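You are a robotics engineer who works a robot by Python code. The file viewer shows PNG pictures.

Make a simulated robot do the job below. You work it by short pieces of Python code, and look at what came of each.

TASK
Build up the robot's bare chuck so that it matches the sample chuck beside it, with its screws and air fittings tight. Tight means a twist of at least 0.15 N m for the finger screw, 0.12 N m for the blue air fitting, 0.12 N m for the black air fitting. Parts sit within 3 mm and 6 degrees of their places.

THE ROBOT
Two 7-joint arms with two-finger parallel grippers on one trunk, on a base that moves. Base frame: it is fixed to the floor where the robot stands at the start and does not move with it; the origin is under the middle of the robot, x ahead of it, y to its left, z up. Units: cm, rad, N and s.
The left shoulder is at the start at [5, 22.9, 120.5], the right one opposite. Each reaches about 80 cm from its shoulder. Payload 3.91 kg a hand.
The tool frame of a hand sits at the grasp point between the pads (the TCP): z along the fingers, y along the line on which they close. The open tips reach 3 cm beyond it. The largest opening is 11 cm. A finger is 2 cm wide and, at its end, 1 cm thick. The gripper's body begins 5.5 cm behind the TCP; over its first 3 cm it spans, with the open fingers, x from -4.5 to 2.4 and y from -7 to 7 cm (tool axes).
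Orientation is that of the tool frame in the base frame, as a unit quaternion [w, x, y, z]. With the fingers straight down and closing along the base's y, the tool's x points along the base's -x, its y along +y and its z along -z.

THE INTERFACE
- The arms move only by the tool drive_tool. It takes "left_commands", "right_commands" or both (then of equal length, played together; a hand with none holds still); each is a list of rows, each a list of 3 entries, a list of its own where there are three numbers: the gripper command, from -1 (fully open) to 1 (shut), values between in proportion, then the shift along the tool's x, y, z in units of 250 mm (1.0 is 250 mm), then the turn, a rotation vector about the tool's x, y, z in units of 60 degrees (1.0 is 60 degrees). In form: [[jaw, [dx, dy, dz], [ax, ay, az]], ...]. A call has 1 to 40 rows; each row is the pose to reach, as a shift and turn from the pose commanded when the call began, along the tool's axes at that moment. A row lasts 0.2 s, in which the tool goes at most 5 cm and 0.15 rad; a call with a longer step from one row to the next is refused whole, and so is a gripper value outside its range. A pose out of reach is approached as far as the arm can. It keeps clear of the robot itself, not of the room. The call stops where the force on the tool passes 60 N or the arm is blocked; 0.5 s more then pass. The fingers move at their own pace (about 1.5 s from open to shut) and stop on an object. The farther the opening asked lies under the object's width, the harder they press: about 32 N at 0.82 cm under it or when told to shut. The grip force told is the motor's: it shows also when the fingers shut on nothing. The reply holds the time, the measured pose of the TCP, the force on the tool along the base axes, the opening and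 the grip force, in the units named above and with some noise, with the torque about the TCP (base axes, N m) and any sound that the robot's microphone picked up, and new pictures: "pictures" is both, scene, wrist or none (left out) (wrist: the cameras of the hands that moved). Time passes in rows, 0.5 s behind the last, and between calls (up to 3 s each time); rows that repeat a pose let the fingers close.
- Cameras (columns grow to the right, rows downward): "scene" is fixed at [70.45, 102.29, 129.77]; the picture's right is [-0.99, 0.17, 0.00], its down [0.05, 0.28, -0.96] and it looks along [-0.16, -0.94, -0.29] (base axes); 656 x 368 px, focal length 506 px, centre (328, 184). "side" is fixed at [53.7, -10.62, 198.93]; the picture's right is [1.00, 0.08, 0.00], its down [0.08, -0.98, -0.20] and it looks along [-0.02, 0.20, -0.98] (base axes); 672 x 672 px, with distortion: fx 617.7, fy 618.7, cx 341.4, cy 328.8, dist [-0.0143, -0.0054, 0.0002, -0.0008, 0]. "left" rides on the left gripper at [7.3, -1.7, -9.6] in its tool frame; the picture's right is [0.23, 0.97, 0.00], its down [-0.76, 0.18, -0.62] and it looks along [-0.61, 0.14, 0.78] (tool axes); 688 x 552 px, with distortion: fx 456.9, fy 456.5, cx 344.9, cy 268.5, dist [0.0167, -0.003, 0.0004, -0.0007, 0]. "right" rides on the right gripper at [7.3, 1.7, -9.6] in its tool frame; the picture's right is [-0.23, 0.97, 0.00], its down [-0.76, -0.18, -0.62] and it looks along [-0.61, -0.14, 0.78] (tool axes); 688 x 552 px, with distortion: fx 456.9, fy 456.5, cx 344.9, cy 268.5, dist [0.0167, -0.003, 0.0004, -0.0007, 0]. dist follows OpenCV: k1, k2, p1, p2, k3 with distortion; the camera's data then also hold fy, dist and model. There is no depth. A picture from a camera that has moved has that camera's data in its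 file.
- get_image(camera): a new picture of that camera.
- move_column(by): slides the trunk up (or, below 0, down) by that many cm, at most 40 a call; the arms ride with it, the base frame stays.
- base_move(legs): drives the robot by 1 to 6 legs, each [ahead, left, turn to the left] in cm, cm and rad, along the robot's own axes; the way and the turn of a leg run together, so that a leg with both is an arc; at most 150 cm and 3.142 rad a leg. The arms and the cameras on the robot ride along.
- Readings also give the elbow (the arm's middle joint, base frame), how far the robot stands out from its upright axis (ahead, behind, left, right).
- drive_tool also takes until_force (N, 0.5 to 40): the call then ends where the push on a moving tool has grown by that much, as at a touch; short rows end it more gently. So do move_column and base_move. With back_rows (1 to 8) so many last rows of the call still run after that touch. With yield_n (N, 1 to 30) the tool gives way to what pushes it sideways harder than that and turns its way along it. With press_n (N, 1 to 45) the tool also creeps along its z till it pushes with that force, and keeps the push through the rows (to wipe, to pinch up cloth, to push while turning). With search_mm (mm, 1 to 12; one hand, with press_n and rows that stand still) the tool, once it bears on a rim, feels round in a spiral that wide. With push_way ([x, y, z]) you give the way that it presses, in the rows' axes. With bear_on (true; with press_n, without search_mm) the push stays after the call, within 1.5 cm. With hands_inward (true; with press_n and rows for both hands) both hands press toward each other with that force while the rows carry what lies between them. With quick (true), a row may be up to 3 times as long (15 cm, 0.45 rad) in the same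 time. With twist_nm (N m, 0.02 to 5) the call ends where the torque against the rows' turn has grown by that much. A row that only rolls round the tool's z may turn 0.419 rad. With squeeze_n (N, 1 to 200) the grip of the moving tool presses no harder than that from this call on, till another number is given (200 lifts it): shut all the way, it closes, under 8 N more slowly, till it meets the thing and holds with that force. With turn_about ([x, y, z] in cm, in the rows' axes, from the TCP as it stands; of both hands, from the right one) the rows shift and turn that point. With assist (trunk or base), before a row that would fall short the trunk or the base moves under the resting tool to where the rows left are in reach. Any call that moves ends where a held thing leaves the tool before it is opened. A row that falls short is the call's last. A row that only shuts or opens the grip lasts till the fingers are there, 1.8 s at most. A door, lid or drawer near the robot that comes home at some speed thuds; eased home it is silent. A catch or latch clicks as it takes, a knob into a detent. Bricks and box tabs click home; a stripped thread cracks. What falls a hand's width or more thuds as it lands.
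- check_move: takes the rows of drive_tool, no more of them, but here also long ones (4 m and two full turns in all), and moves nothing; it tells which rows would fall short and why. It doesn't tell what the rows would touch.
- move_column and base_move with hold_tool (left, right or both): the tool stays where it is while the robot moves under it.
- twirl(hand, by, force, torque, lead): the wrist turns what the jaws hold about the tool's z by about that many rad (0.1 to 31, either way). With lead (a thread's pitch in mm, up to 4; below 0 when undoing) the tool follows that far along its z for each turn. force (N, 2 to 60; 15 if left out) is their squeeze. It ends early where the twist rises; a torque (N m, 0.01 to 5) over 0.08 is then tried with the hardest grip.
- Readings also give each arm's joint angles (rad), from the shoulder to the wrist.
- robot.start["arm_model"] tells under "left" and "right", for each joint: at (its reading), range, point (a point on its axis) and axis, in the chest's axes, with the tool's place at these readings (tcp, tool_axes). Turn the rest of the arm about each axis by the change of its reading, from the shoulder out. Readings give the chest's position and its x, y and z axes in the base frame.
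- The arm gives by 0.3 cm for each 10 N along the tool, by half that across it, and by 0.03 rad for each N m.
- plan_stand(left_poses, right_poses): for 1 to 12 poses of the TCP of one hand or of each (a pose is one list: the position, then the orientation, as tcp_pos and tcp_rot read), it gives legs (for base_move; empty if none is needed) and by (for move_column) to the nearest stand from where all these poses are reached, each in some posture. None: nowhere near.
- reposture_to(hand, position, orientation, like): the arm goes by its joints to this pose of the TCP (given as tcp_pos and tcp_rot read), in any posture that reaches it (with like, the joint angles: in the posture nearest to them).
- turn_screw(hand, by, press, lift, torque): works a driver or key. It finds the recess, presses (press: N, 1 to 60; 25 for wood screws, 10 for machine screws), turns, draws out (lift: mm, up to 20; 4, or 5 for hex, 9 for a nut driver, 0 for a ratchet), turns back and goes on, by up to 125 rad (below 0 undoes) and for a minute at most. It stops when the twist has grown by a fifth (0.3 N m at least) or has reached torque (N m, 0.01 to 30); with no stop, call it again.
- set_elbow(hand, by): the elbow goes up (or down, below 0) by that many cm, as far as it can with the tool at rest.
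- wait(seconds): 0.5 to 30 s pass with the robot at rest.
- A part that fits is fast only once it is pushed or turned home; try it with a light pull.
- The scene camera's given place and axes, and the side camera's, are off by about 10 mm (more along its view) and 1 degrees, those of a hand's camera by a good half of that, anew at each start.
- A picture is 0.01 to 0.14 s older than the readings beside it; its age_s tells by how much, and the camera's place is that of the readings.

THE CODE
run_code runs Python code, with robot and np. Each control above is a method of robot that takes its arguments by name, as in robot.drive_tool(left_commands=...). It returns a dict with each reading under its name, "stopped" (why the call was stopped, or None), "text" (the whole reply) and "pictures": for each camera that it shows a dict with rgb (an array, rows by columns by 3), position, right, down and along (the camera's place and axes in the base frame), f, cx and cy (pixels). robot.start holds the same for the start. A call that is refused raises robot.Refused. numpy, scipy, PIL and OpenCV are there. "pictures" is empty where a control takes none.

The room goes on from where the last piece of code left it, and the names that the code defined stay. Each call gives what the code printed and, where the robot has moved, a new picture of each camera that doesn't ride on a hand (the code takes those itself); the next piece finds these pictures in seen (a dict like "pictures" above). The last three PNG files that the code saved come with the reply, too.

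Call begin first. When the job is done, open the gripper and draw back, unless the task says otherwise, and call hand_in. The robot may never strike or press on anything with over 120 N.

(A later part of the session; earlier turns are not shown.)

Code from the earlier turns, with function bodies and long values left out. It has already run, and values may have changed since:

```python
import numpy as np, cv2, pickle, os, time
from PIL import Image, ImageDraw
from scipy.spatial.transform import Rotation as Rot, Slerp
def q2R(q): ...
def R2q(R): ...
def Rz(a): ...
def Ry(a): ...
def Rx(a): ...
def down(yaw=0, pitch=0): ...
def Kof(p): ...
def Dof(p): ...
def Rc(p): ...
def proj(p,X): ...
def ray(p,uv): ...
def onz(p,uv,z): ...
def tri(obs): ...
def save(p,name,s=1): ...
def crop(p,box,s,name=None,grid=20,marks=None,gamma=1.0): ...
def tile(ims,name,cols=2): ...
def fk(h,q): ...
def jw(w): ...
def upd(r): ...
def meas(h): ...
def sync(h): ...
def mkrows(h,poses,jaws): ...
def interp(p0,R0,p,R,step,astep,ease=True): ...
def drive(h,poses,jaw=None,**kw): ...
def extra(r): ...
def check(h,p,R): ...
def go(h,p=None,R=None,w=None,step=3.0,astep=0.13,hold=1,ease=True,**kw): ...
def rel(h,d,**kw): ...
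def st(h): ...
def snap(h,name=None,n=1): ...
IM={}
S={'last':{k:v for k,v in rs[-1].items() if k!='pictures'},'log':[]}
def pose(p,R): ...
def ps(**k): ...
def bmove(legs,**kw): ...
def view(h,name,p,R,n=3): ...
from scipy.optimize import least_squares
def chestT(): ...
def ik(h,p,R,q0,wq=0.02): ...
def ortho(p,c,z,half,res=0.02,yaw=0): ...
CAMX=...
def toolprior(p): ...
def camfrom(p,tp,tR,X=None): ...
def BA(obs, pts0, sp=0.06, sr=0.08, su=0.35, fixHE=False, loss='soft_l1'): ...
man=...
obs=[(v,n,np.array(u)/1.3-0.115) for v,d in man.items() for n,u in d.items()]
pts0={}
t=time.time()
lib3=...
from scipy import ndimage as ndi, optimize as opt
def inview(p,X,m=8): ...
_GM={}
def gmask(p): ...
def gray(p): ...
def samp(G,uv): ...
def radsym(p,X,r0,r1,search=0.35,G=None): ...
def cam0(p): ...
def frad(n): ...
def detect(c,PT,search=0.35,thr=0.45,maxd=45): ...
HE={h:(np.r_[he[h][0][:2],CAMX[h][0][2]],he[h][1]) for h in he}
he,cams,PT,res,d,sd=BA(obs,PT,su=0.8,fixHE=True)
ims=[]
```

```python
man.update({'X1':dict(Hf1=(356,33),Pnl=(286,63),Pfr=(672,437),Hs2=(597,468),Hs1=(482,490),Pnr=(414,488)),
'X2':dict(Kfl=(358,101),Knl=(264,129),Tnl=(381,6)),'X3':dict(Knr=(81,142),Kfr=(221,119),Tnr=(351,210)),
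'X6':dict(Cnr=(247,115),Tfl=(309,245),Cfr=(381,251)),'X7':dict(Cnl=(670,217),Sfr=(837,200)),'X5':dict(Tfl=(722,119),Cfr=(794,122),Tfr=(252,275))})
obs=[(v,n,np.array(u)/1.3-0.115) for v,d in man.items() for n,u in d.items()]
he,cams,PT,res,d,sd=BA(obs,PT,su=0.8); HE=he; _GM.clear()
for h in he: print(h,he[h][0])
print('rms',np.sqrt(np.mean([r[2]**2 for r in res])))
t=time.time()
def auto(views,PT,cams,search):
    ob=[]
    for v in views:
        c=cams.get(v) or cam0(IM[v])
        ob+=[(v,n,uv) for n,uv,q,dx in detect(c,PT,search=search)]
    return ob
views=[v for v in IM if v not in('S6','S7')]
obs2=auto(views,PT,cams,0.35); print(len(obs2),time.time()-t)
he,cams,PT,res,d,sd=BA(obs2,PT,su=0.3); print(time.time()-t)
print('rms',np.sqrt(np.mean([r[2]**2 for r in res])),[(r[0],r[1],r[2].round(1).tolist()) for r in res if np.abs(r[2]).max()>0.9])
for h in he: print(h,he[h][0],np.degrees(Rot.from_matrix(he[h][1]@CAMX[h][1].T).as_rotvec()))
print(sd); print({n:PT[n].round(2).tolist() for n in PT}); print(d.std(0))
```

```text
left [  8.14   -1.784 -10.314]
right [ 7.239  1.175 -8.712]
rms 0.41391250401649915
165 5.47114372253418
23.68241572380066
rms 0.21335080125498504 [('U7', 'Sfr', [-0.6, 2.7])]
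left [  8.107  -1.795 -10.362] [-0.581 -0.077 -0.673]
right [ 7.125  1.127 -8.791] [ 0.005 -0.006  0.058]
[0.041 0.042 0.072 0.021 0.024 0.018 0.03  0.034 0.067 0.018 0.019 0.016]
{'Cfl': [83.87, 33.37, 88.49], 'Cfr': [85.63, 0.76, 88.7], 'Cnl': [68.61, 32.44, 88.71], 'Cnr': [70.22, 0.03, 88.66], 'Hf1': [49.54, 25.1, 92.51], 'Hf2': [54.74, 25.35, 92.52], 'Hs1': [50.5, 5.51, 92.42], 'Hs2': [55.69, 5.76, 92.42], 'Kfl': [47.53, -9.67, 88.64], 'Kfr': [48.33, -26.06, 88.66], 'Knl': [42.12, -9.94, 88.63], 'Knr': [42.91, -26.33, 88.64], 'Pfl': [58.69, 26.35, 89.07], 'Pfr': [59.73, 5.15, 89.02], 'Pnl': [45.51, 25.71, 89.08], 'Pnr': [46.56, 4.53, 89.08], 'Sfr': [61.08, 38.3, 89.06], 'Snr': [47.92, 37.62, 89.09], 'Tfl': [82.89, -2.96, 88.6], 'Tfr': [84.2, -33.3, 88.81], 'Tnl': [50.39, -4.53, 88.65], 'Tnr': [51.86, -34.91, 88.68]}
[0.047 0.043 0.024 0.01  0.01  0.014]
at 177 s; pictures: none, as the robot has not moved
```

```python
HE=he; _GM.clear(); CAM=dict(cams)
lib3+=r'''
def locate(p,search=0.3,sp=0.06,sr=0.09,su=0.3,extra_obs=None,verbose=True,thr=0.45,use=None):
    tp,tR=toolprior(p); c=camfrom(p,tp,tR)
    D=detect(c,{n:X for n,X in PT.items() if (use is None or n in use) and n not in S.get('gone',())},search=search,thr=thr)
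    Xs=[PT[n] for n,*_ in D]; us=[u for _,u,*_ in D]
    if not D: 
        if verbose: print('   locate: no marks')
        return c
    def mk(x): return camfrom(p,tp+x[:3],Rot.from_rotvec(x[3:]).as_matrix()@tR)
    def f(x): return np.r_[((proj(mk(x),Xs)-us)/su).ravel(),x[:3]/sp,x[3:]/np.radians(sr)]
    s=least_squares(f,np.zeros(6),loss='cauchy',f_scale=2.5,x_scale=[1,1,1,.05,.05,.05]); c=mk(s.x)
    if verbose: print('   locate',[n for n,*_ in D],'res',np.abs(proj(c,Xs)-us).max(1).round(1).tolist(),'tool',c['tool'][0].round(3),'-cmd',(c['tool'][0]-p['cmd'][0]).round(3),'dR',np.degrees(Rot.from_matrix(c['tool'][1]@p['cmd'][1].T).as_rotvec()).round(2))
    return c
def toolcam(p): return camfrom(p,np.zeros(3),np.eye(3))
def savestate():
    pickle.dump({k:globals()[k] for k in('HE','CAMX','PT','S','G') if k in globals()},open('state.pk','wb'))
def grip(h,w,n=3,**kw):
    return drive(h,[(S[h]['p'],S[h]['R'])]*n,jw(w),**kw)
'''
open('lib3.py','w').write(lib3); exec(lib3); savestate()
ims=[]
for w in (3.0,0.0):
    grip('right',w); st('right'); p=snap('right','G%d'%w,3); q=toolcam(p); ww=p['w']
    mk=proj(q,[[x,s*ww/2,z] for x in(-1,0,1) for s in(-1,1) for z in(3,2,1,0)])
    ims.append(crop(p,(260,110,500,330),4,marks=mk,gamma=0.6))
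tile(ims,'a.png')
```

```text
right cmd [ 64.   4. 110.] meas [ 63.81   3.92 110.15] dR [ 0.   -0.11  0.  ] F [0.03, 0.09, 0.03] T [-0.01, 0.02, 0.03] w 2.99 g 0.0 q [2.25, 0.48, -2.12, 1.88, -1.04, 1.23, -1.99] cz 121.0
right cmd [ 64.   4. 110.] meas [ 63.81   3.92 110.15] dR [ 0.   -0.11  0.  ] F [-0.1, -0.2, -0.1] T [-0.02, -0.03, -0.01] w 0.03 g 25.1 q [2.25, 0.48, -2.12, 1.88, -1.04, 1.23, -1.99] cz 121.0
at 180 s; pictures: scene, side, a.png
```

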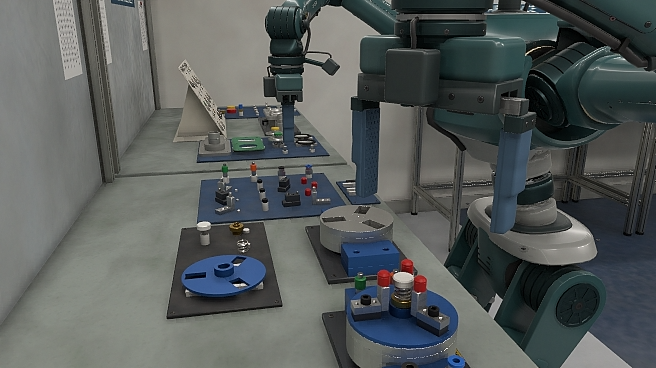

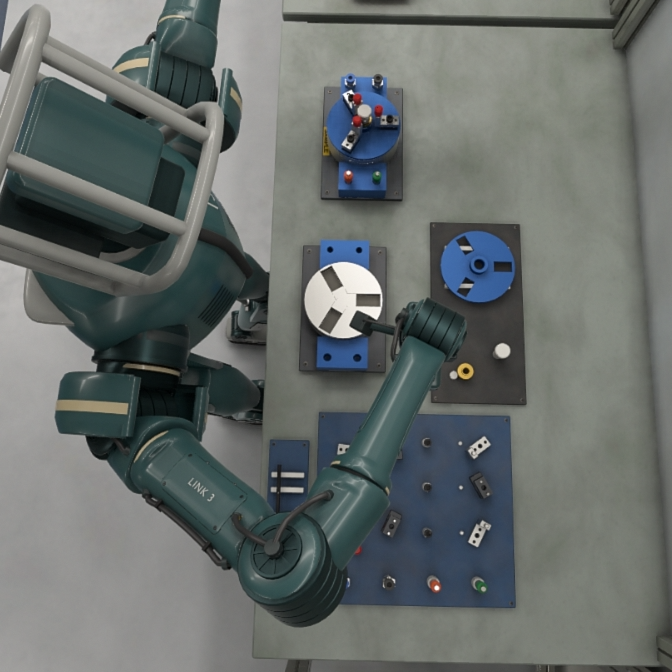

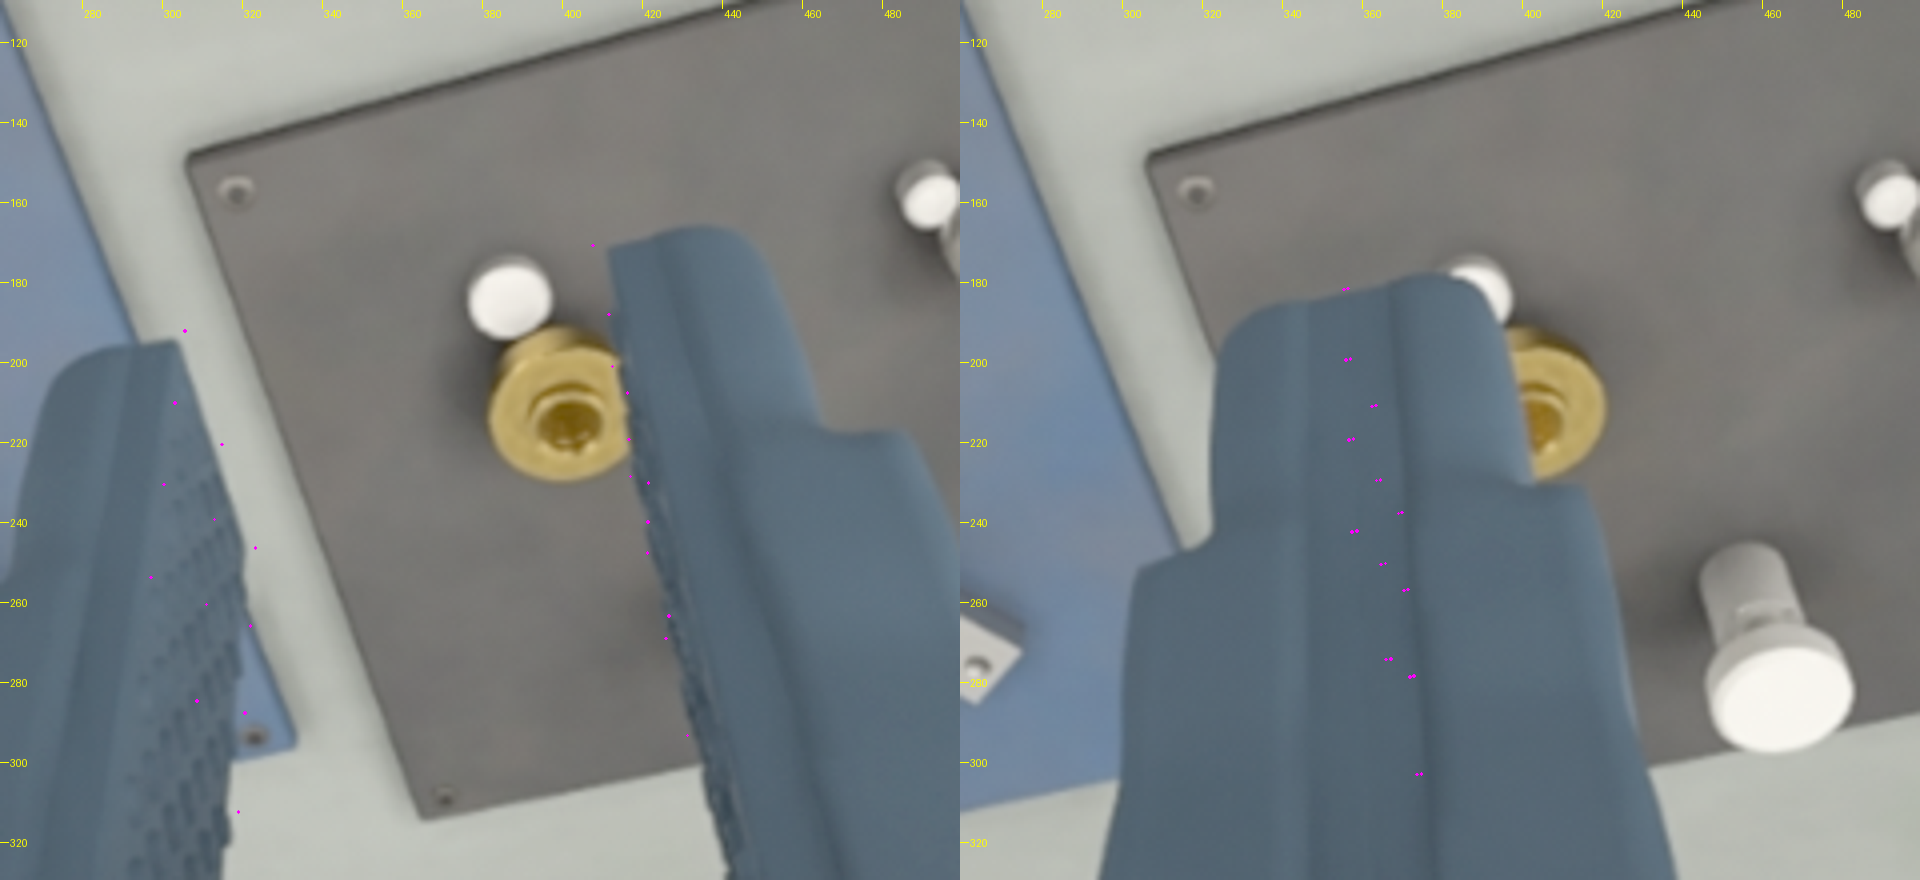

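```python
grip('right',5)
lib3+=r'''
def oimg(p,c,z,half,res=0.015,yaw=0,gamma=1.0,tick=1.0,pts=None):
    O=ortho(p,c,z,half,res,yaw)
    if gamma!=1: O=(255*(O/255.)**gamma).astype(np.uint8)
    im=Image.fromarray(O); d=ImageDraw.Draw(im); hx,hy=(half,half) if np.isscalar(half) else half
    o=c if yaw==0 else (0,0)
    for x in np.arange(np.ceil((o[0]-hx)/tick)*tick,o[0]+hx,tick):
        u=(x-o[0]+hx)/res; d.line([u,0,u,8],fill=(255,255,0)); d.text((u+2,8),'%g'%round(x,2),fill=(255,255,0))
    for y in np.arange(np.ceil((o[1]-hy)/tick)*tick,o[1]+hy,tick):
        v=(o[1]+hy-y)/res; d.line([0,v,8,v],fill=(255,255,0)); d.text((10,v-5),'%g'%round(y,2),fill=(255,255,0))
    if pts is not None:
        L=(np.atleast_2d(pts)[:,:2]-np.array(c[:2]))@Rz(yaw)[:2,:2]
        for a,b in L:
            u=(a+hx)/res; v=(hy-b)/res; d.ellipse([u-1,v-1,u+1,v+1],fill=(255,0,255))
    return im
'''
open('lib3.py','w').write(lib3); exec(lib3)
# central seam points of the chuck top
print(tri([(CAM['X1'],np.array((492,238))/1.3),(CAM['W0'],np.array((538,158))/1.3),(CAM['W2'],np.array((432,147))/1.3)]))
tile([oimg(CAM[v],(52.6,15.4),94.2,7.2,0.016) for v in('X1','U4')],'a.png')
```

```text
(array([53.245, 16.61 , 94.788]), [[-0.1, -0.2], [-0.1, -0.0], [0.0, 0.1]])
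at 182 s; pictures: scene, side, a.png
```

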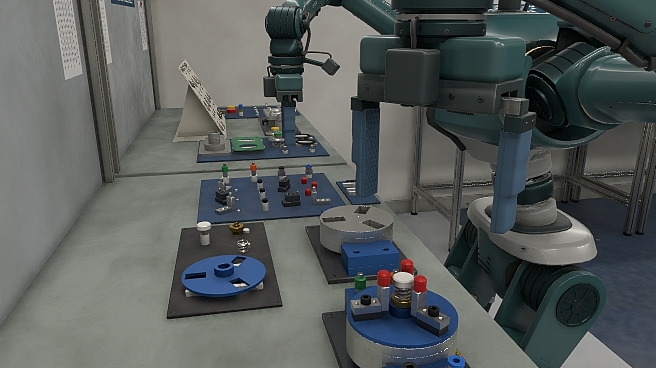

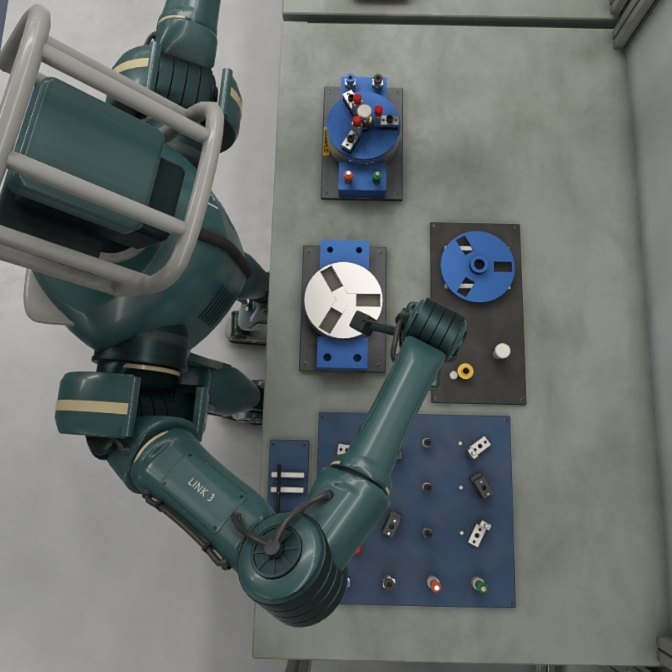

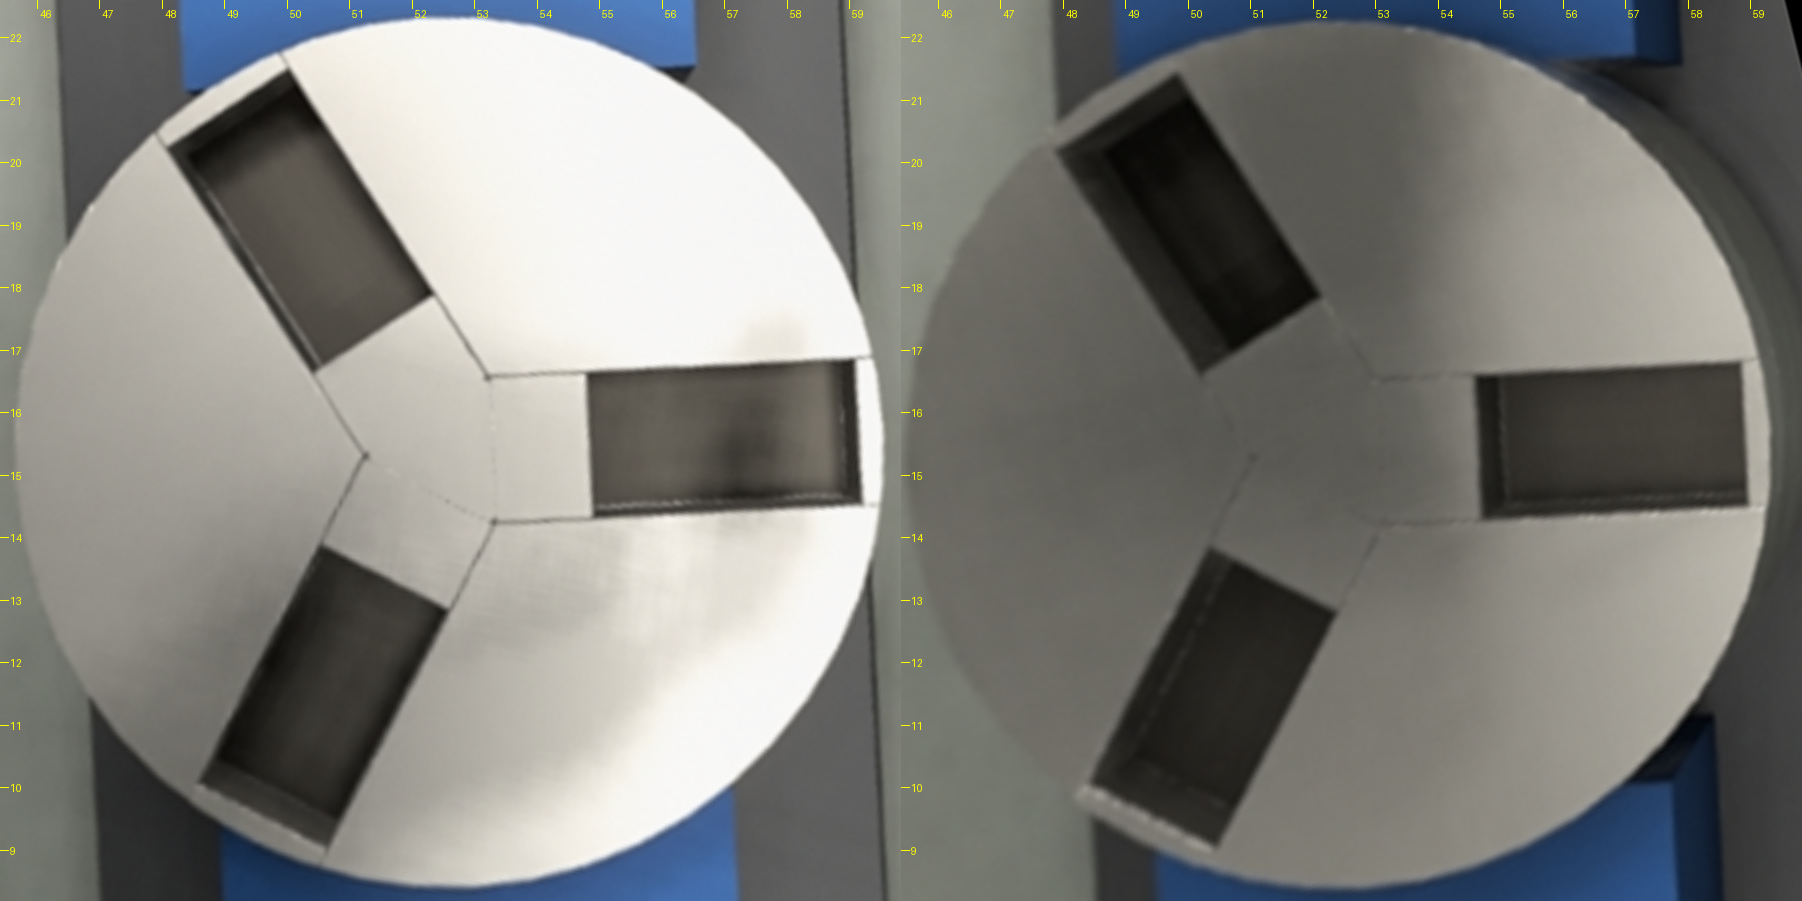

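```python
lib4=r'''
def seg(a,b,n=8,m=0.1):
    a=np.array(a,float); b=np.array(b,float); t=np.linspace(m,1-m,n)[:,None]
    d=(b-a)/ (np.linalg.norm(b-a)+1e-9)
    return np.c_[a+(b-a)*t,np.tile(d,(n,1))]
def circ(c,r,n=24,a0=0,a1=360):
    th=np.radians(np.linspace(a0,a1,n,endpoint=(a1-a0<360)))
    return np.c_[c[0]+r*np.cos(th),c[1]+r*np.sin(th),np.full(n,c[2]),-np.sin(th),np.cos(th),np.zeros(n)]
def rect(x0,x1,y0,y1,z,n=8):
    P=[(x0,y0,z),(x1,y0,z),(x1,y1,z),(x0,y1,z)]
    return np.vstack([seg(P[i],P[(i+1)%4],n) for i in range(4)])
def xf(E,p,R): return np.c_[E[:,:3]@R.T+np.array(p,float),E[:,3:]@R.T]
def camang(c,cp): return np.degrees(np.arctan2(cp[1]-c[1],cp[0]-c[0]))
def cylsil(c,r,z0,z1,cp,n=6):
    a=np.radians(camang(c,cp)); D=np.hypot(cp[0]-c[0],cp[1]-c[1]); b=np.arccos(min(1,r/D))
    return np.vstack([seg((c[0]+r*np.cos(a+s*b),c[1]+r*np.sin(a+s*b),z0),(c[0]+r*np.cos(a+s*b),c[1]+r*np.sin(a+s*b),z1),n) for s in(-1,1)])
def near(c,r,z,cp,n=12,w=75): a=camang(c,cp); return circ((c[0],c[1],z),r,n,a-w,a+w)
def far(c,r,z,cp,n=12,w=75): a=camang(c,cp)+180; return circ((c[0],c[1],z),r,n,a-w,a+w)
def imf(c,gamma):
    k='_f%g'%gamma
    if k not in c: c[k]=cv2.GaussianBlur((255*(c['rgb']/255.)**gamma).astype(np.float32),(0,0),0.6)
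    return c[k]
def edges(c,E,k,gamma=0.8,ming=3.0,mask=True):
    uv=proj(c,E[:,:3]); t=proj(c,E[:,:3]+0.02*E[:,3:])-uv; t/=np.linalg.norm(t,axis=1,keepdims=True)+1e-12
    nr=np.c_[t[:,1],-t[:,0]]; s=np.arange(-k-1,k+1.01,0.25); F=imf(c,gamma)
    prof=0
    for o in(-1,0,1):
        P=uv[:,None,:]+nr[:,None,:]*s[None,:,None]+t[:,None,:]*o
        prof=prof+cv2.remap(F,P[...,0].astype(np.float32),P[...,1].astype(np.float32),cv2.INTER_CUBIC,borderMode=cv2.BORDER_REPLICATE)/3
    g=np.linalg.norm(prof[:,4:]-prof[:,:-4],axis=2)/np.sqrt(3); sg=s[2:-2]
    pk=(g[:,1:-1]>=g[:,2:])&(g[:,1:-1]>=g[:,:-2]); sc=np.where(pk,g[:,1:-1]*np.exp(-0.5*(sg[1:-1]/(k*0.9))**2),0)
    i=sc.argmax(1)+1; n=np.arange(len(E)); a,b,d=g[n,i-1],g[n,i],g[n,i+1]
    off=sg[i]+0.25*0.5*(a-d)/np.minimum(a-2*b+d,-1e-6)
    H,W=F.shape[:2]; ok=(sc.max(1)>0)&(b>ming)&(uv[:,0]>3)&(uv[:,0]<W-4)&(uv[:,1]>3)&(uv[:,1]<H-4)
    ok&=((E[:,:3]-c['position'])@np.array(c['along']))>2
    if mask and c.get('cam') in HE:
        ok&=~gmask(c)[np.clip(uv[:,1],0,H-1).astype(int),np.clip(uv[:,0],0,W-1).astype(int)]
    return uv+nr*off[:,None],nr,ok
def efit(model,x0,cs,ks=(5,3,2,1.5),prior=None,gamma=0.8,ming=3.0,mask=True,show=True):
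    x=np.array(x0,float); x0=x.copy(); pr=np.full(len(x),10.) if prior is None else np.array(prior,float)
    for k in ks:
        D=[edges(c,model(x,c['position']),k,gamma,ming,mask) for c in cs]
        def f(x):
            r=[(((proj(c,model(x,c['position'])[:,:3])-q)*nr).sum(1))[ok] for c,(q,nr,ok) in zip(cs,D)]
            return np.concatenate(r+[(x-x0)/pr*0.5])
        s=least_squares(f,x,loss='cauchy',f_scale=max(0.4,k/4)); x=s.x
    r=s.fun[:-len(x)]
    if show: print('   fit',x.round(3).tolist(),'n',len(r),'med',np.median(np.abs(r)).round(2),'in',np.mean(np.abs(r)<0.7).round(2))
    return x
def over(c,E,s=5,m=14,gamma=0.8,size=None):
    uv=proj(c,E[:,:3]); lo=uv.min(0)-m; hi=uv.max(0)+m
    if size: s=size/max(hi-lo)
    return crop(c,(lo[0],lo[1],hi[0],hi[1]),s,marks=uv,gamma=gamma)
'''
open('lib4.py','w').write(lib4); exec(lib4)
def m_chuck(x,cp=None):
    cx,cy,z,a,r0,r1,w,R=x
    return np.vstack([xf(rect(r0,r1,-w/2,w/2,0),(cx,cy,z),Rz(a+120*i)) for i in range(3)]+[circ((cx,cy,z),R,36)])
vs=['X1','W0','W1','W2','W3','W4']
xc=efit(m_chuck,[52.6,15.43,94.8,2.8,2.15,6.35,2.25,6.7],[CAM[v] for v in vs],gamma=1.0)
xl=efit(m_chuck,xc,[CAM[v] for v in('U4','U5','U6','U7','L0')],gamma=1.0)
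tile([over(CAM[v],m_chuck(xc),size=850) for v in('X1','W3')],'a.png')
tile([oimg(CAM[v],c,91.0,3.2,0.012,gamma=0.55) for v,c in(('T2',(61,-10.3)),('V2',(61,-10.3)),('T3',(61.5,-21)),('T4',(61.5,-21)),('T0',(77,-14.5)),('T1',(77,-14.5)))],'b.png',3) if 'V2' in CAM else None
```

```text
fit [52.623, 15.428, 94.74, 2.811, 2.196, 6.396, 2.293, 6.788] n 740 med 0.14 in 0.99
   fit [52.622, 15.439, 94.721, 2.786, 2.201, 6.392, 2.285, 6.794] n 634 med 0.16 in 0.97
at 182 s; pictures: a.png, b.png
```

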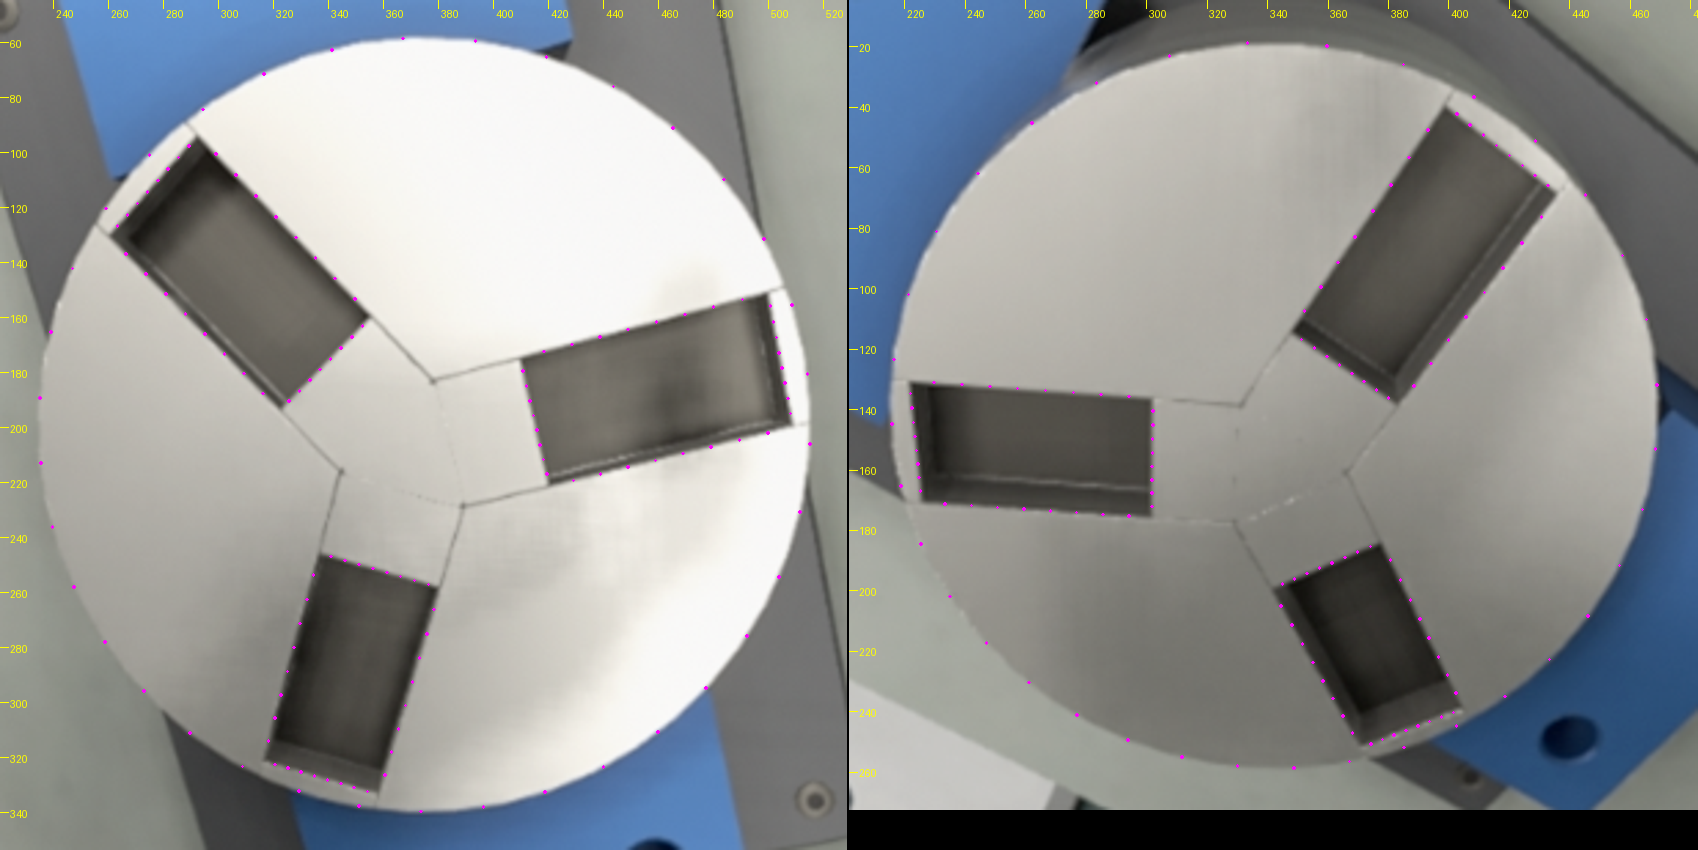

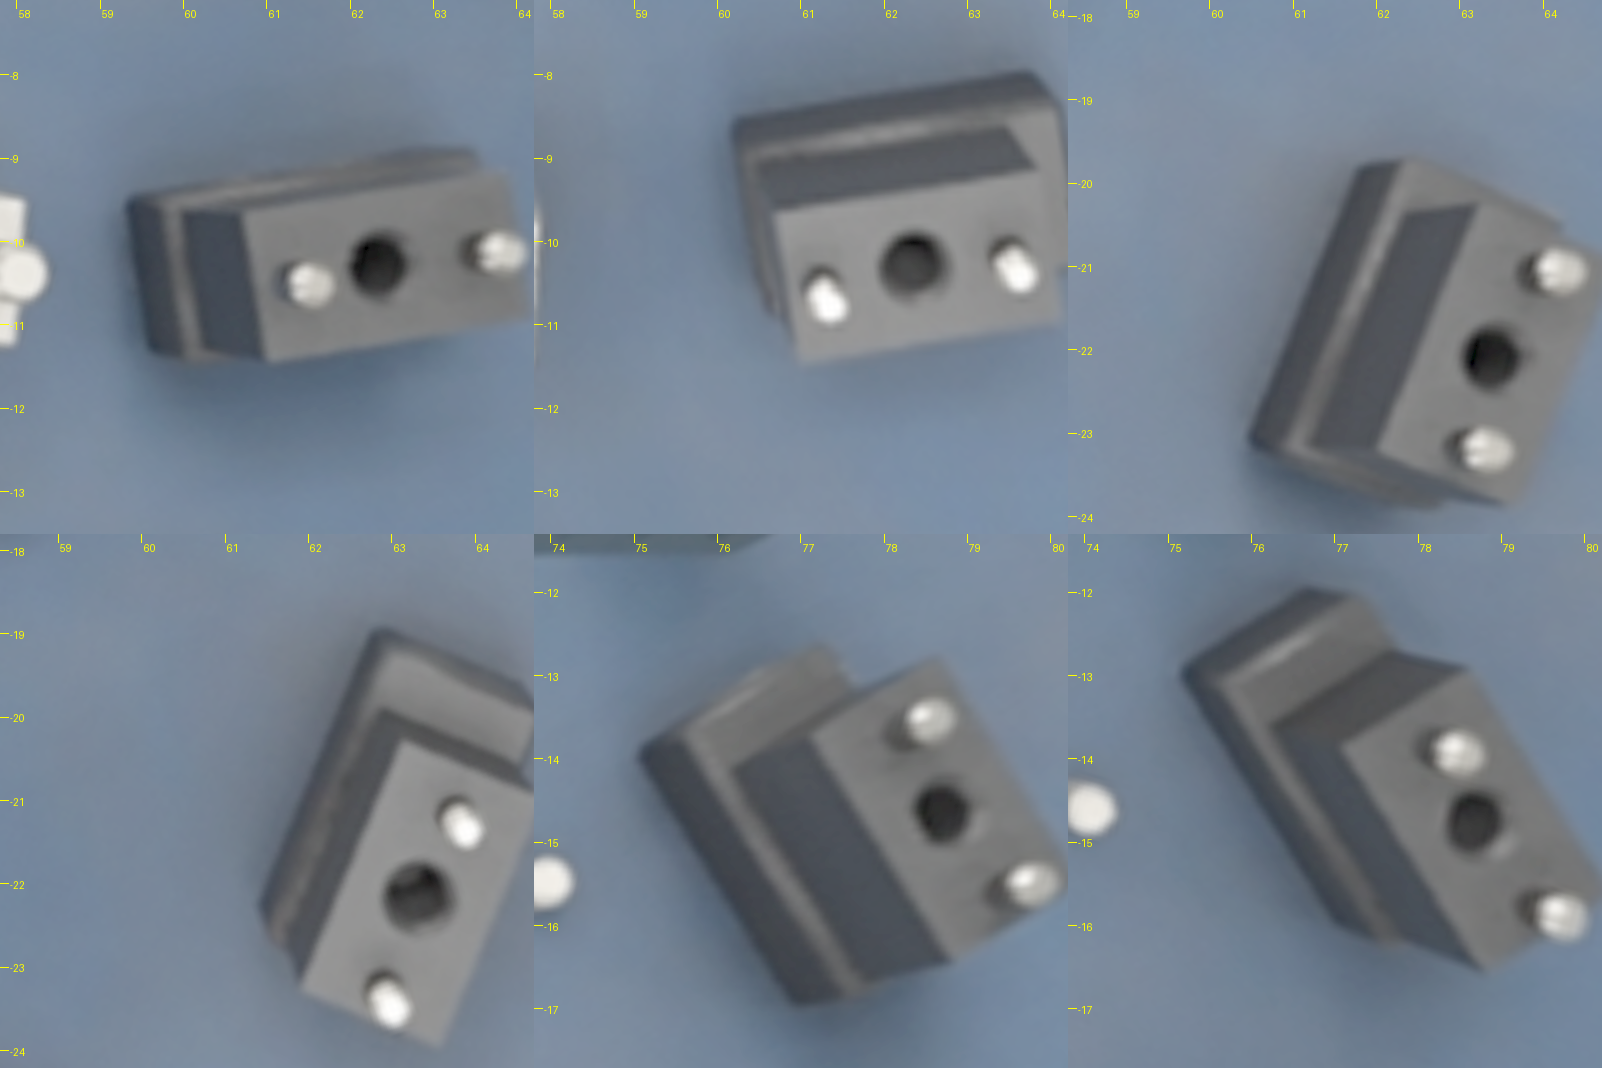

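```python
G={'chuck':xc}
def boxvis(x0,x1,y0,y1,z0,z1,cl,top=True,bottom=True,vert=True,n=6):
    # edges of a box seen from cl (camera in the box frame); hidden ones are put far away
    E=[]
    if top: E.append(rect(x0,x1,y0,y1,z1,n))
    vis={'x0':cl[0]<x0-1,'x1':cl[0]>x1+1,'y0':cl[1]<y0-1,'y1':cl[1]>y1+1}
    S4={'x0':((x0,y0),(x0,y1)),'x1':((x1,y0),(x1,y1)),'y0':((x0,y0),(x1,y0)),'y1':((x0,y1),(x1,y1))}
    def hid(e,v):
        if not v: e=e.copy(); e[:,2]+=500
        return e
    if bottom:
        for k,(a,b) in S4.items(): E.append(hid(seg((*a,z0),(*b,z0),n),vis[k]))
    if vert:
        for kx,x in(('x0',x0),('x1',x1)):
            for ky,y in(('y0',y0),('y1',y1)): E.append(hid(seg((x,y,z0),(x,y,z1),3,0.2),vis[kx] or vis[ky]))
    return np.vstack(E)
def m_jawtop(x,cp):
    cx,cy,z,a,l0,l1,w,rh=x
    return xf(np.vstack([rect(-l0,l1,-w/2,w/2,0),circ((0,0,0),rh,12)]),(cx,cy,z),Rz(a))
# local +x: away from the foot (outward)
J=[]
for x0,vs in(([62.35,-10.25,91.0,188,1.6,1.6,1.8,.38],['T2','V2','X2','T7','R1']),([63.3,-22.1,91.0,247,1.6,1.6,1.8,.38],['T3','T4','V2','T1','R1','X5']),([78.7,-14.7,91.0,-58,1.6,1.6,1.8,.38],['T0','T1','T4','R1','X5'])):
    J.append(efit(m_jawtop,x0,[CAM.get(v) or cam0(IM[v]) for v in vs],gamma=0.6,ks=(3,2,1.5,1.5)))
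for v in IM:
    if v not in CAM: CAM[v]=cam0(IM[v])
tile([oimg(CAM['S0'],(54.2,48.2),97.1,7.2,0.016),oimg(CAM['U0'],(76.3,25),89.9,7.2,0.016)],'a.png')
```

```text
fit [62.319, -10.292, 91.068, 189.397, 1.689, 1.541, 1.834, 0.407] n 187 med 0.23 in 0.73
   fit [63.315, -22.065, 91.163, 247.876, 1.628, 1.59, 1.833, 0.368] n 251 med 0.39 in 0.66
   fit [78.585, -14.69, 91.111, -57.864, 1.616, 1.588, 1.806, 0.33] n 206 med 0.36 in 0.72
at 182 s; pictures: a.png
```

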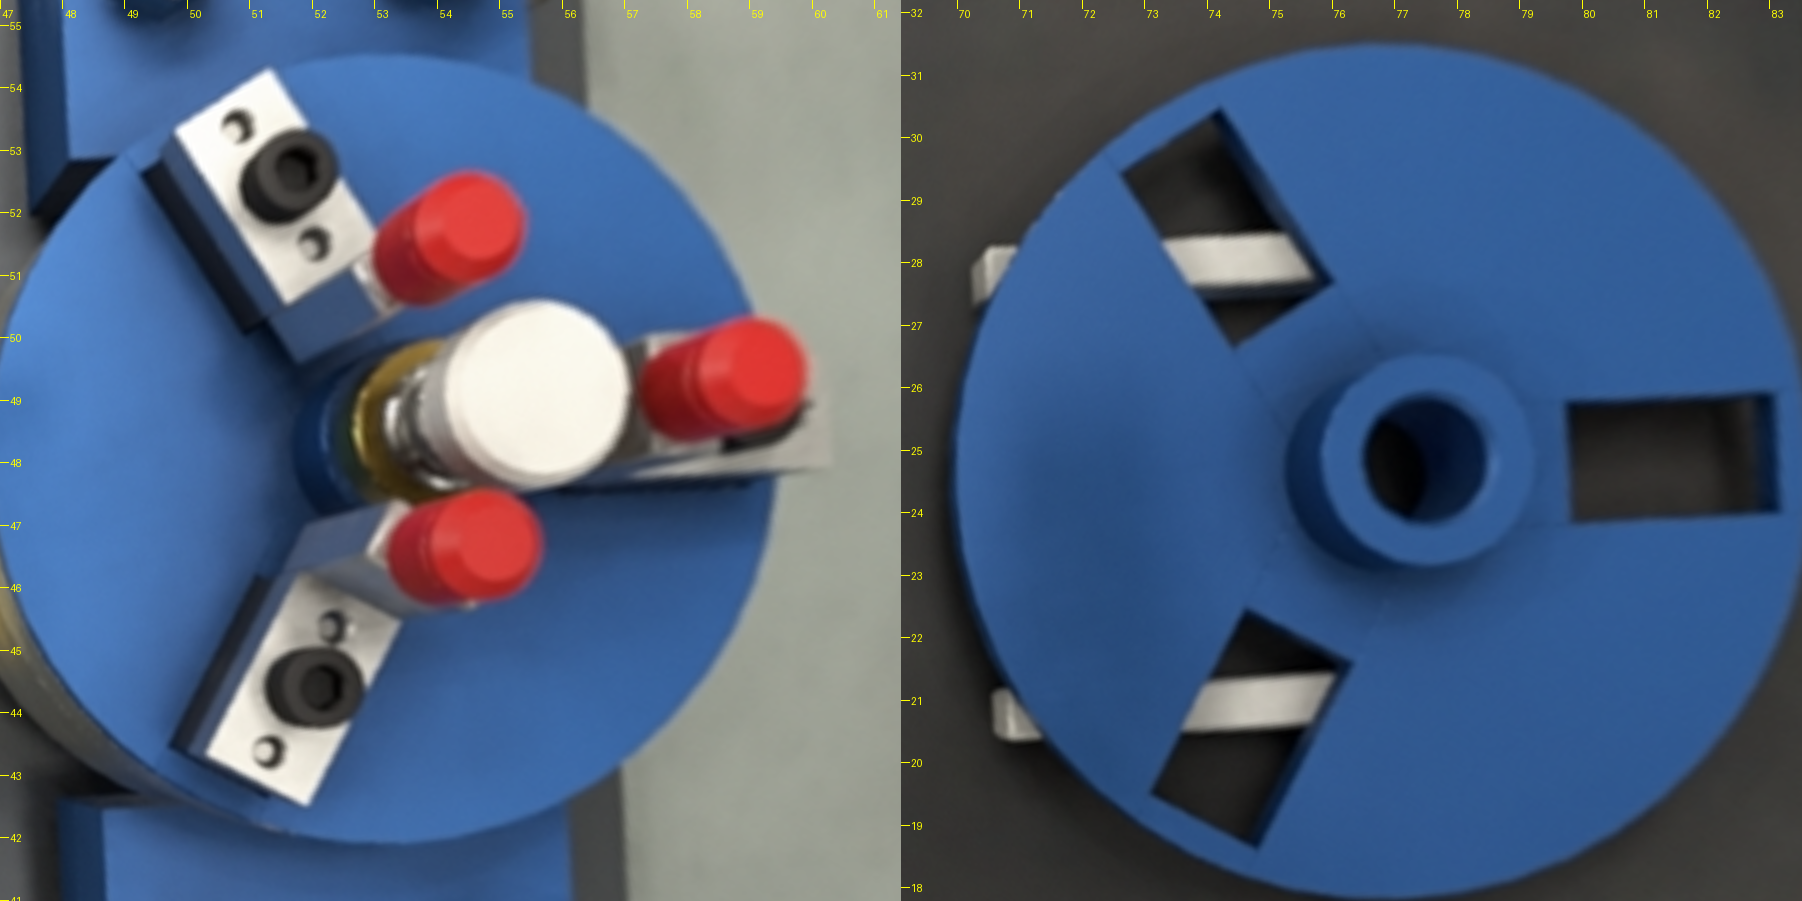

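```python
def m_cover(x,cp=None):
    cx,cy,z,a,r0,r1,w,R,hz,ro,ri=x
    return np.vstack([xf(rect(r0,r1,-w/2,w/2,0),(cx,cy,z),Rz(a+120*i)) for i in range(3)]+[circ((cx,cy,z),R,36),circ((cx,cy,z+hz),ro,20),circ((cx,cy,z+hz),ri,16)])
xv=efit(m_cover,[76.8,24.7,89.9,2.8,2.95,6.3,1.9,6.8,1.2,1.65,0.95],[CAM[v] for v in('U0','U1','U2','L1','W0','U3')],gamma=0.7)
G['cover']=xv
def m_samp(x,cp=None):
    cx,cy,z,a,R,zf,r0,r1,w,rs,zs,Rs,zc,rc,Rc_,zp,Rp=x
    E=[circ((cx,cy,z),R,36),circ((cx,cy,zp),Rp,20)]
    for i in range(3):
        E.append(xf(np.vstack([rect(r0,r1,-w/2,w/2,zf),circ((rs,0,zs),Rs,12),circ((rc,0,zc),Rc_,12)]),(cx,cy,0),Rz(a+120*i)))
    return np.vstack(E)
print(tri([(CAM['S0'],(730/2,411/2)),(CAM['S1'],(140+326/2,403/2)),(CAM['S2'],(140+240/2,293/2)),(CAM['S3'],(140+304/2,137/2))]))
print('cap',tri([(CAM['S0'],(657/2,372/2)),(CAM['S1'],(140+337/2,334/2)),(CAM['S3'],(140+391/2,224/2))]))
print('screw',tri([(CAM['S0'],(597/2,270/2)),(CAM['S1'],(140+355/2,203/2)),(CAM['S3'],(140+456/2,238/2))]))
print('fing corner',tri([(CAM['S0'],(532/2,246/2)),(CAM['S1'],(140+330/2,117/2)),(CAM['S3'],(140+520/2,242/2))]))
print('blue top',tri([(CAM['S0'],(1050/2,307/2)),(CAM['S1'],(140+501/2,532/2)),(CAM['S2'],(140+160/2,480/2))]))
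print('orange top',tri([(CAM['S0'],(396/2,192/2)),(CAM['S3'],(140+644/2,255/2)),(CAM['S5'],(140+260/2,422/2))]))
print('green top',tri([(CAM['S0'],(397/2,361/2)),(CAM['S3'],(140+716/2,59/2)),(CAM['S5'],(140+382/2,505/2))]))
```

```text
fit [76.713, 24.607, 90.087, 2.818, 2.958, 6.259, 1.92, 6.808, 1.235, 1.593, 0.931] n 878 med 0.29 in 0.85
(array([53.951, 48.55 , 99.978]), [[-0.0, 0.0], [-1.3, -2.2], [-1.4, 1.5], [-0.7, 1.0]])
cap (array([ 52.834,  46.344, 100.864]), [[0.9, 1.0], [-1.3, -2.2], [-1.4, 1.2]])
screw (array([51.832, 44.404, 97.889]), [[0.4, 1.0], [-0.9, -2.0], [-1.5, 0.9]])
fing corner (array([51.888, 42.549, 97.082]), [[-0.1, 0.1], [-0.6, -0.6], [-0.9, 0.4]])
blue top (array([50.847, 58.169, 95.057]), [[0.4, -0.2], [-1.1, -1.1], [-0.2, 1.4]])
orange top (array([51.903, 38.597, 95.612]), [[-0.6, 0.5], [-0.3, -0.0], [-0.1, -0.4]])
green top (array([57.087, 38.886, 95.679]), [[-0.2, -0.0], [-0.2, 0.0], [0.1, -0.0]])
at 182 s; pictures: none, as the robot has not moved
```

```python
lib4+=r'''
def yawof(h):
    R=S[h]['R']; a=np.degrees(np.arctan2(-R[0,1],R[1,1])); y=S[h].get('yaw',a)
    return a+360*round((y-a)/360)
def mv(h,p=None,yaw=None,w=None,step=3.0,astep=0.13,hold=2,chk=True,tilt=None,**kw):
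    p0=S[h]['p'].copy(); y0=yawof(h); p=p0 if p is None else np.array(p,float); yaw=y0 if yaw is None else yaw
    T0=Rot.from_matrix(S[h]['R']@down(y0).T).as_rotvec(); T1=np.zeros(3) if tilt is None else np.radians(tilt)
    n=max(1,int(np.ceil(max(np.linalg.norm(p-p0)/step,(abs(np.radians(yaw-y0))+np.linalg.norm(T1-T0))/astep))))
    ts=np.arange(1,n+1)/n
    if n>=3: w_=np.r_[0.35,0.7,np.ones(n-1),0.7,0.35]; ts=np.cumsum(w_)/w_.sum()
    ps=[(p0+(p-p0)*t,Rot.from_rotvec(T0+(T1-T0)*t).as_matrix()@down(y0+(yaw-y0)*t)) for t in ts]
    if chk and (np.linalg.norm(p-p0)>3 or abs(yaw-y0)>10):
        q=ps if len(ps)<=20 else [ps[int(round(i))] for i in np.linspace(0,len(ps)-1,20)]
        if abs(yaw-y0)<175:
            c=robot.check_move(**{h+'_commands':mkrows(h,q,[S[h]['j']]*len(q))})['text']
            if 'every row' not in c: raise RuntimeError(c)
    ps+=[ps[-1]]*hold
    j=None if w is None else jw(w); r=None
    m=40 if abs(yaw-y0)<170 else 18
    for i in range(0,len(ps),m):
        r=drive(h,ps[i:i+m],j,**kw); S[h]['yaw']=y0+(yaw-y0)*ts[min(i+m,len(ts))-1]
        if r['stopped']: break
    return r
def locate(p,search=0.3,sp=0.07,sr=0.10,su=0.3,E=None,verbose=True,thr=0.5,gamma=1.0,ks=(3,2,1.5),se=0.8):
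    tp,tR=toolprior(p); c=camfrom(p,tp,tR)
    D=detect(c,{n:X for n,X in PT.items() if n not in S.get('gone',())},search=search,thr=thr)
    Xs=np.array([PT[n] for n,*_ in D]).reshape(-1,3); us=np.array([u for _,u,*_ in D]).reshape(-1,2)
    def mk(x): return camfrom(p,tp+x[:3],Rot.from_rotvec(x[3:]).as_matrix()@tR)
    x=np.zeros(6); ed=None
    def f(x):
        c=mk(x); r=[x[:3]/sp,x[3:]/np.radians(sr)]
        if len(Xs): r.append(((proj(c,Xs)-us)/su).ravel())
        if ed is not None: r.append((((proj(c,EE[:,:3])-ed[0])*ed[1]).sum(1))[ed[2]]/se)
        return np.concatenate(r)
    def rho(z):
        o=np.empty((3,len(z))); t=1+z; o[0]=np.log(t); o[1]=1/t; o[2]=-1/t**2
        o[0,:6]=z[:6]; o[1,:6]=1; o[2,:6]=0; return o
    x=least_squares(f,x,loss=rho,f_scale=2.0,x_scale=[1,1,1,.05,.05,.05]).x; info=''
    if E is not None:
        EE=E(mk(x)['position']) if callable(E) else E
        imf(p,gamma)
        for k in ks:
            ed=edges(mk(x),EE,k,gamma); x=least_squares(f,x,loss=rho,f_scale=1.0,x_scale=[1,1,1,.05,.05,.05]).x
        re=(((proj(mk(x),EE[:,:3])-ed[0])*ed[1]).sum(1))[ed[2]]; info='edges %d med %.2f'%(len(re),np.median(np.abs(re)) if len(re) else 0)
    c=mk(x); c['nmarks']=len(D)
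    if verbose: print('   loc',[n for n,*_ in D],np.abs(proj(c,Xs)-us).max(1).round(1).tolist() if len(D) else '',info,'tool',c['tool'][0].round(3),'-cmd',(c['tool'][0]-p['cmd'][0]).round(3),'dR',np.degrees(Rot.from_matrix(c['tool'][1]@p['cmd'][1].T).as_rotvec()).round(2))
    return c
def look(h,name=None,adopt=True,n=2,**kw):
    p=snap(h,name,n); c=locate(p,**kw)
    if name: CAM[name]=c
    if adopt: S[h]['p'],S[h]['R']=c['tool'][0].copy(),c['tool'][1].copy()
    return c
'''
open('lib4.py','w').write(lib4); exec(lib4)
S['right']['yaw']=0; S['left']['yaw']=40
mv('right',[62.3,-10.3,104],9.4,w=4.5); c=look('right','J0a'); 
mv('right',[62.3,-10.3,97.5],9.4); c=look('right','J0b'); st('right')
save(c,'a.png',1.5); over(c,m_jawtop(J[0],None),size=900,m=50,gamma=0.55).save('b.png')
```

```text
loc ['Tfl', 'Tfr'] [0.0, 0.1]  tool [ 62.282 -10.264 104.084] -cmd [-0.018  0.036  0.084] dR [ 0.32 -0.21 -0.15]
   loc []   tool [ 62.22  -10.403  97.502] -cmd [-0.08  -0.103  0.002] dR [-0.05  0.07  0.24]
right cmd [ 62.22 -10.4   97.5 ] meas [ 62.2  -10.43  97.52] dR [-0.06 -0.08  0.  ] F [0.21, 0.22, -0.13] T [0.02, 0.03, 0.0] w 4.52 g 0.0 q [1.94, 0.96, -2.18, 2.07, -1.52, 1.22, -2.28] cz 121.01
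at 186 s; pictures: scene, side, a.png, b.png
```

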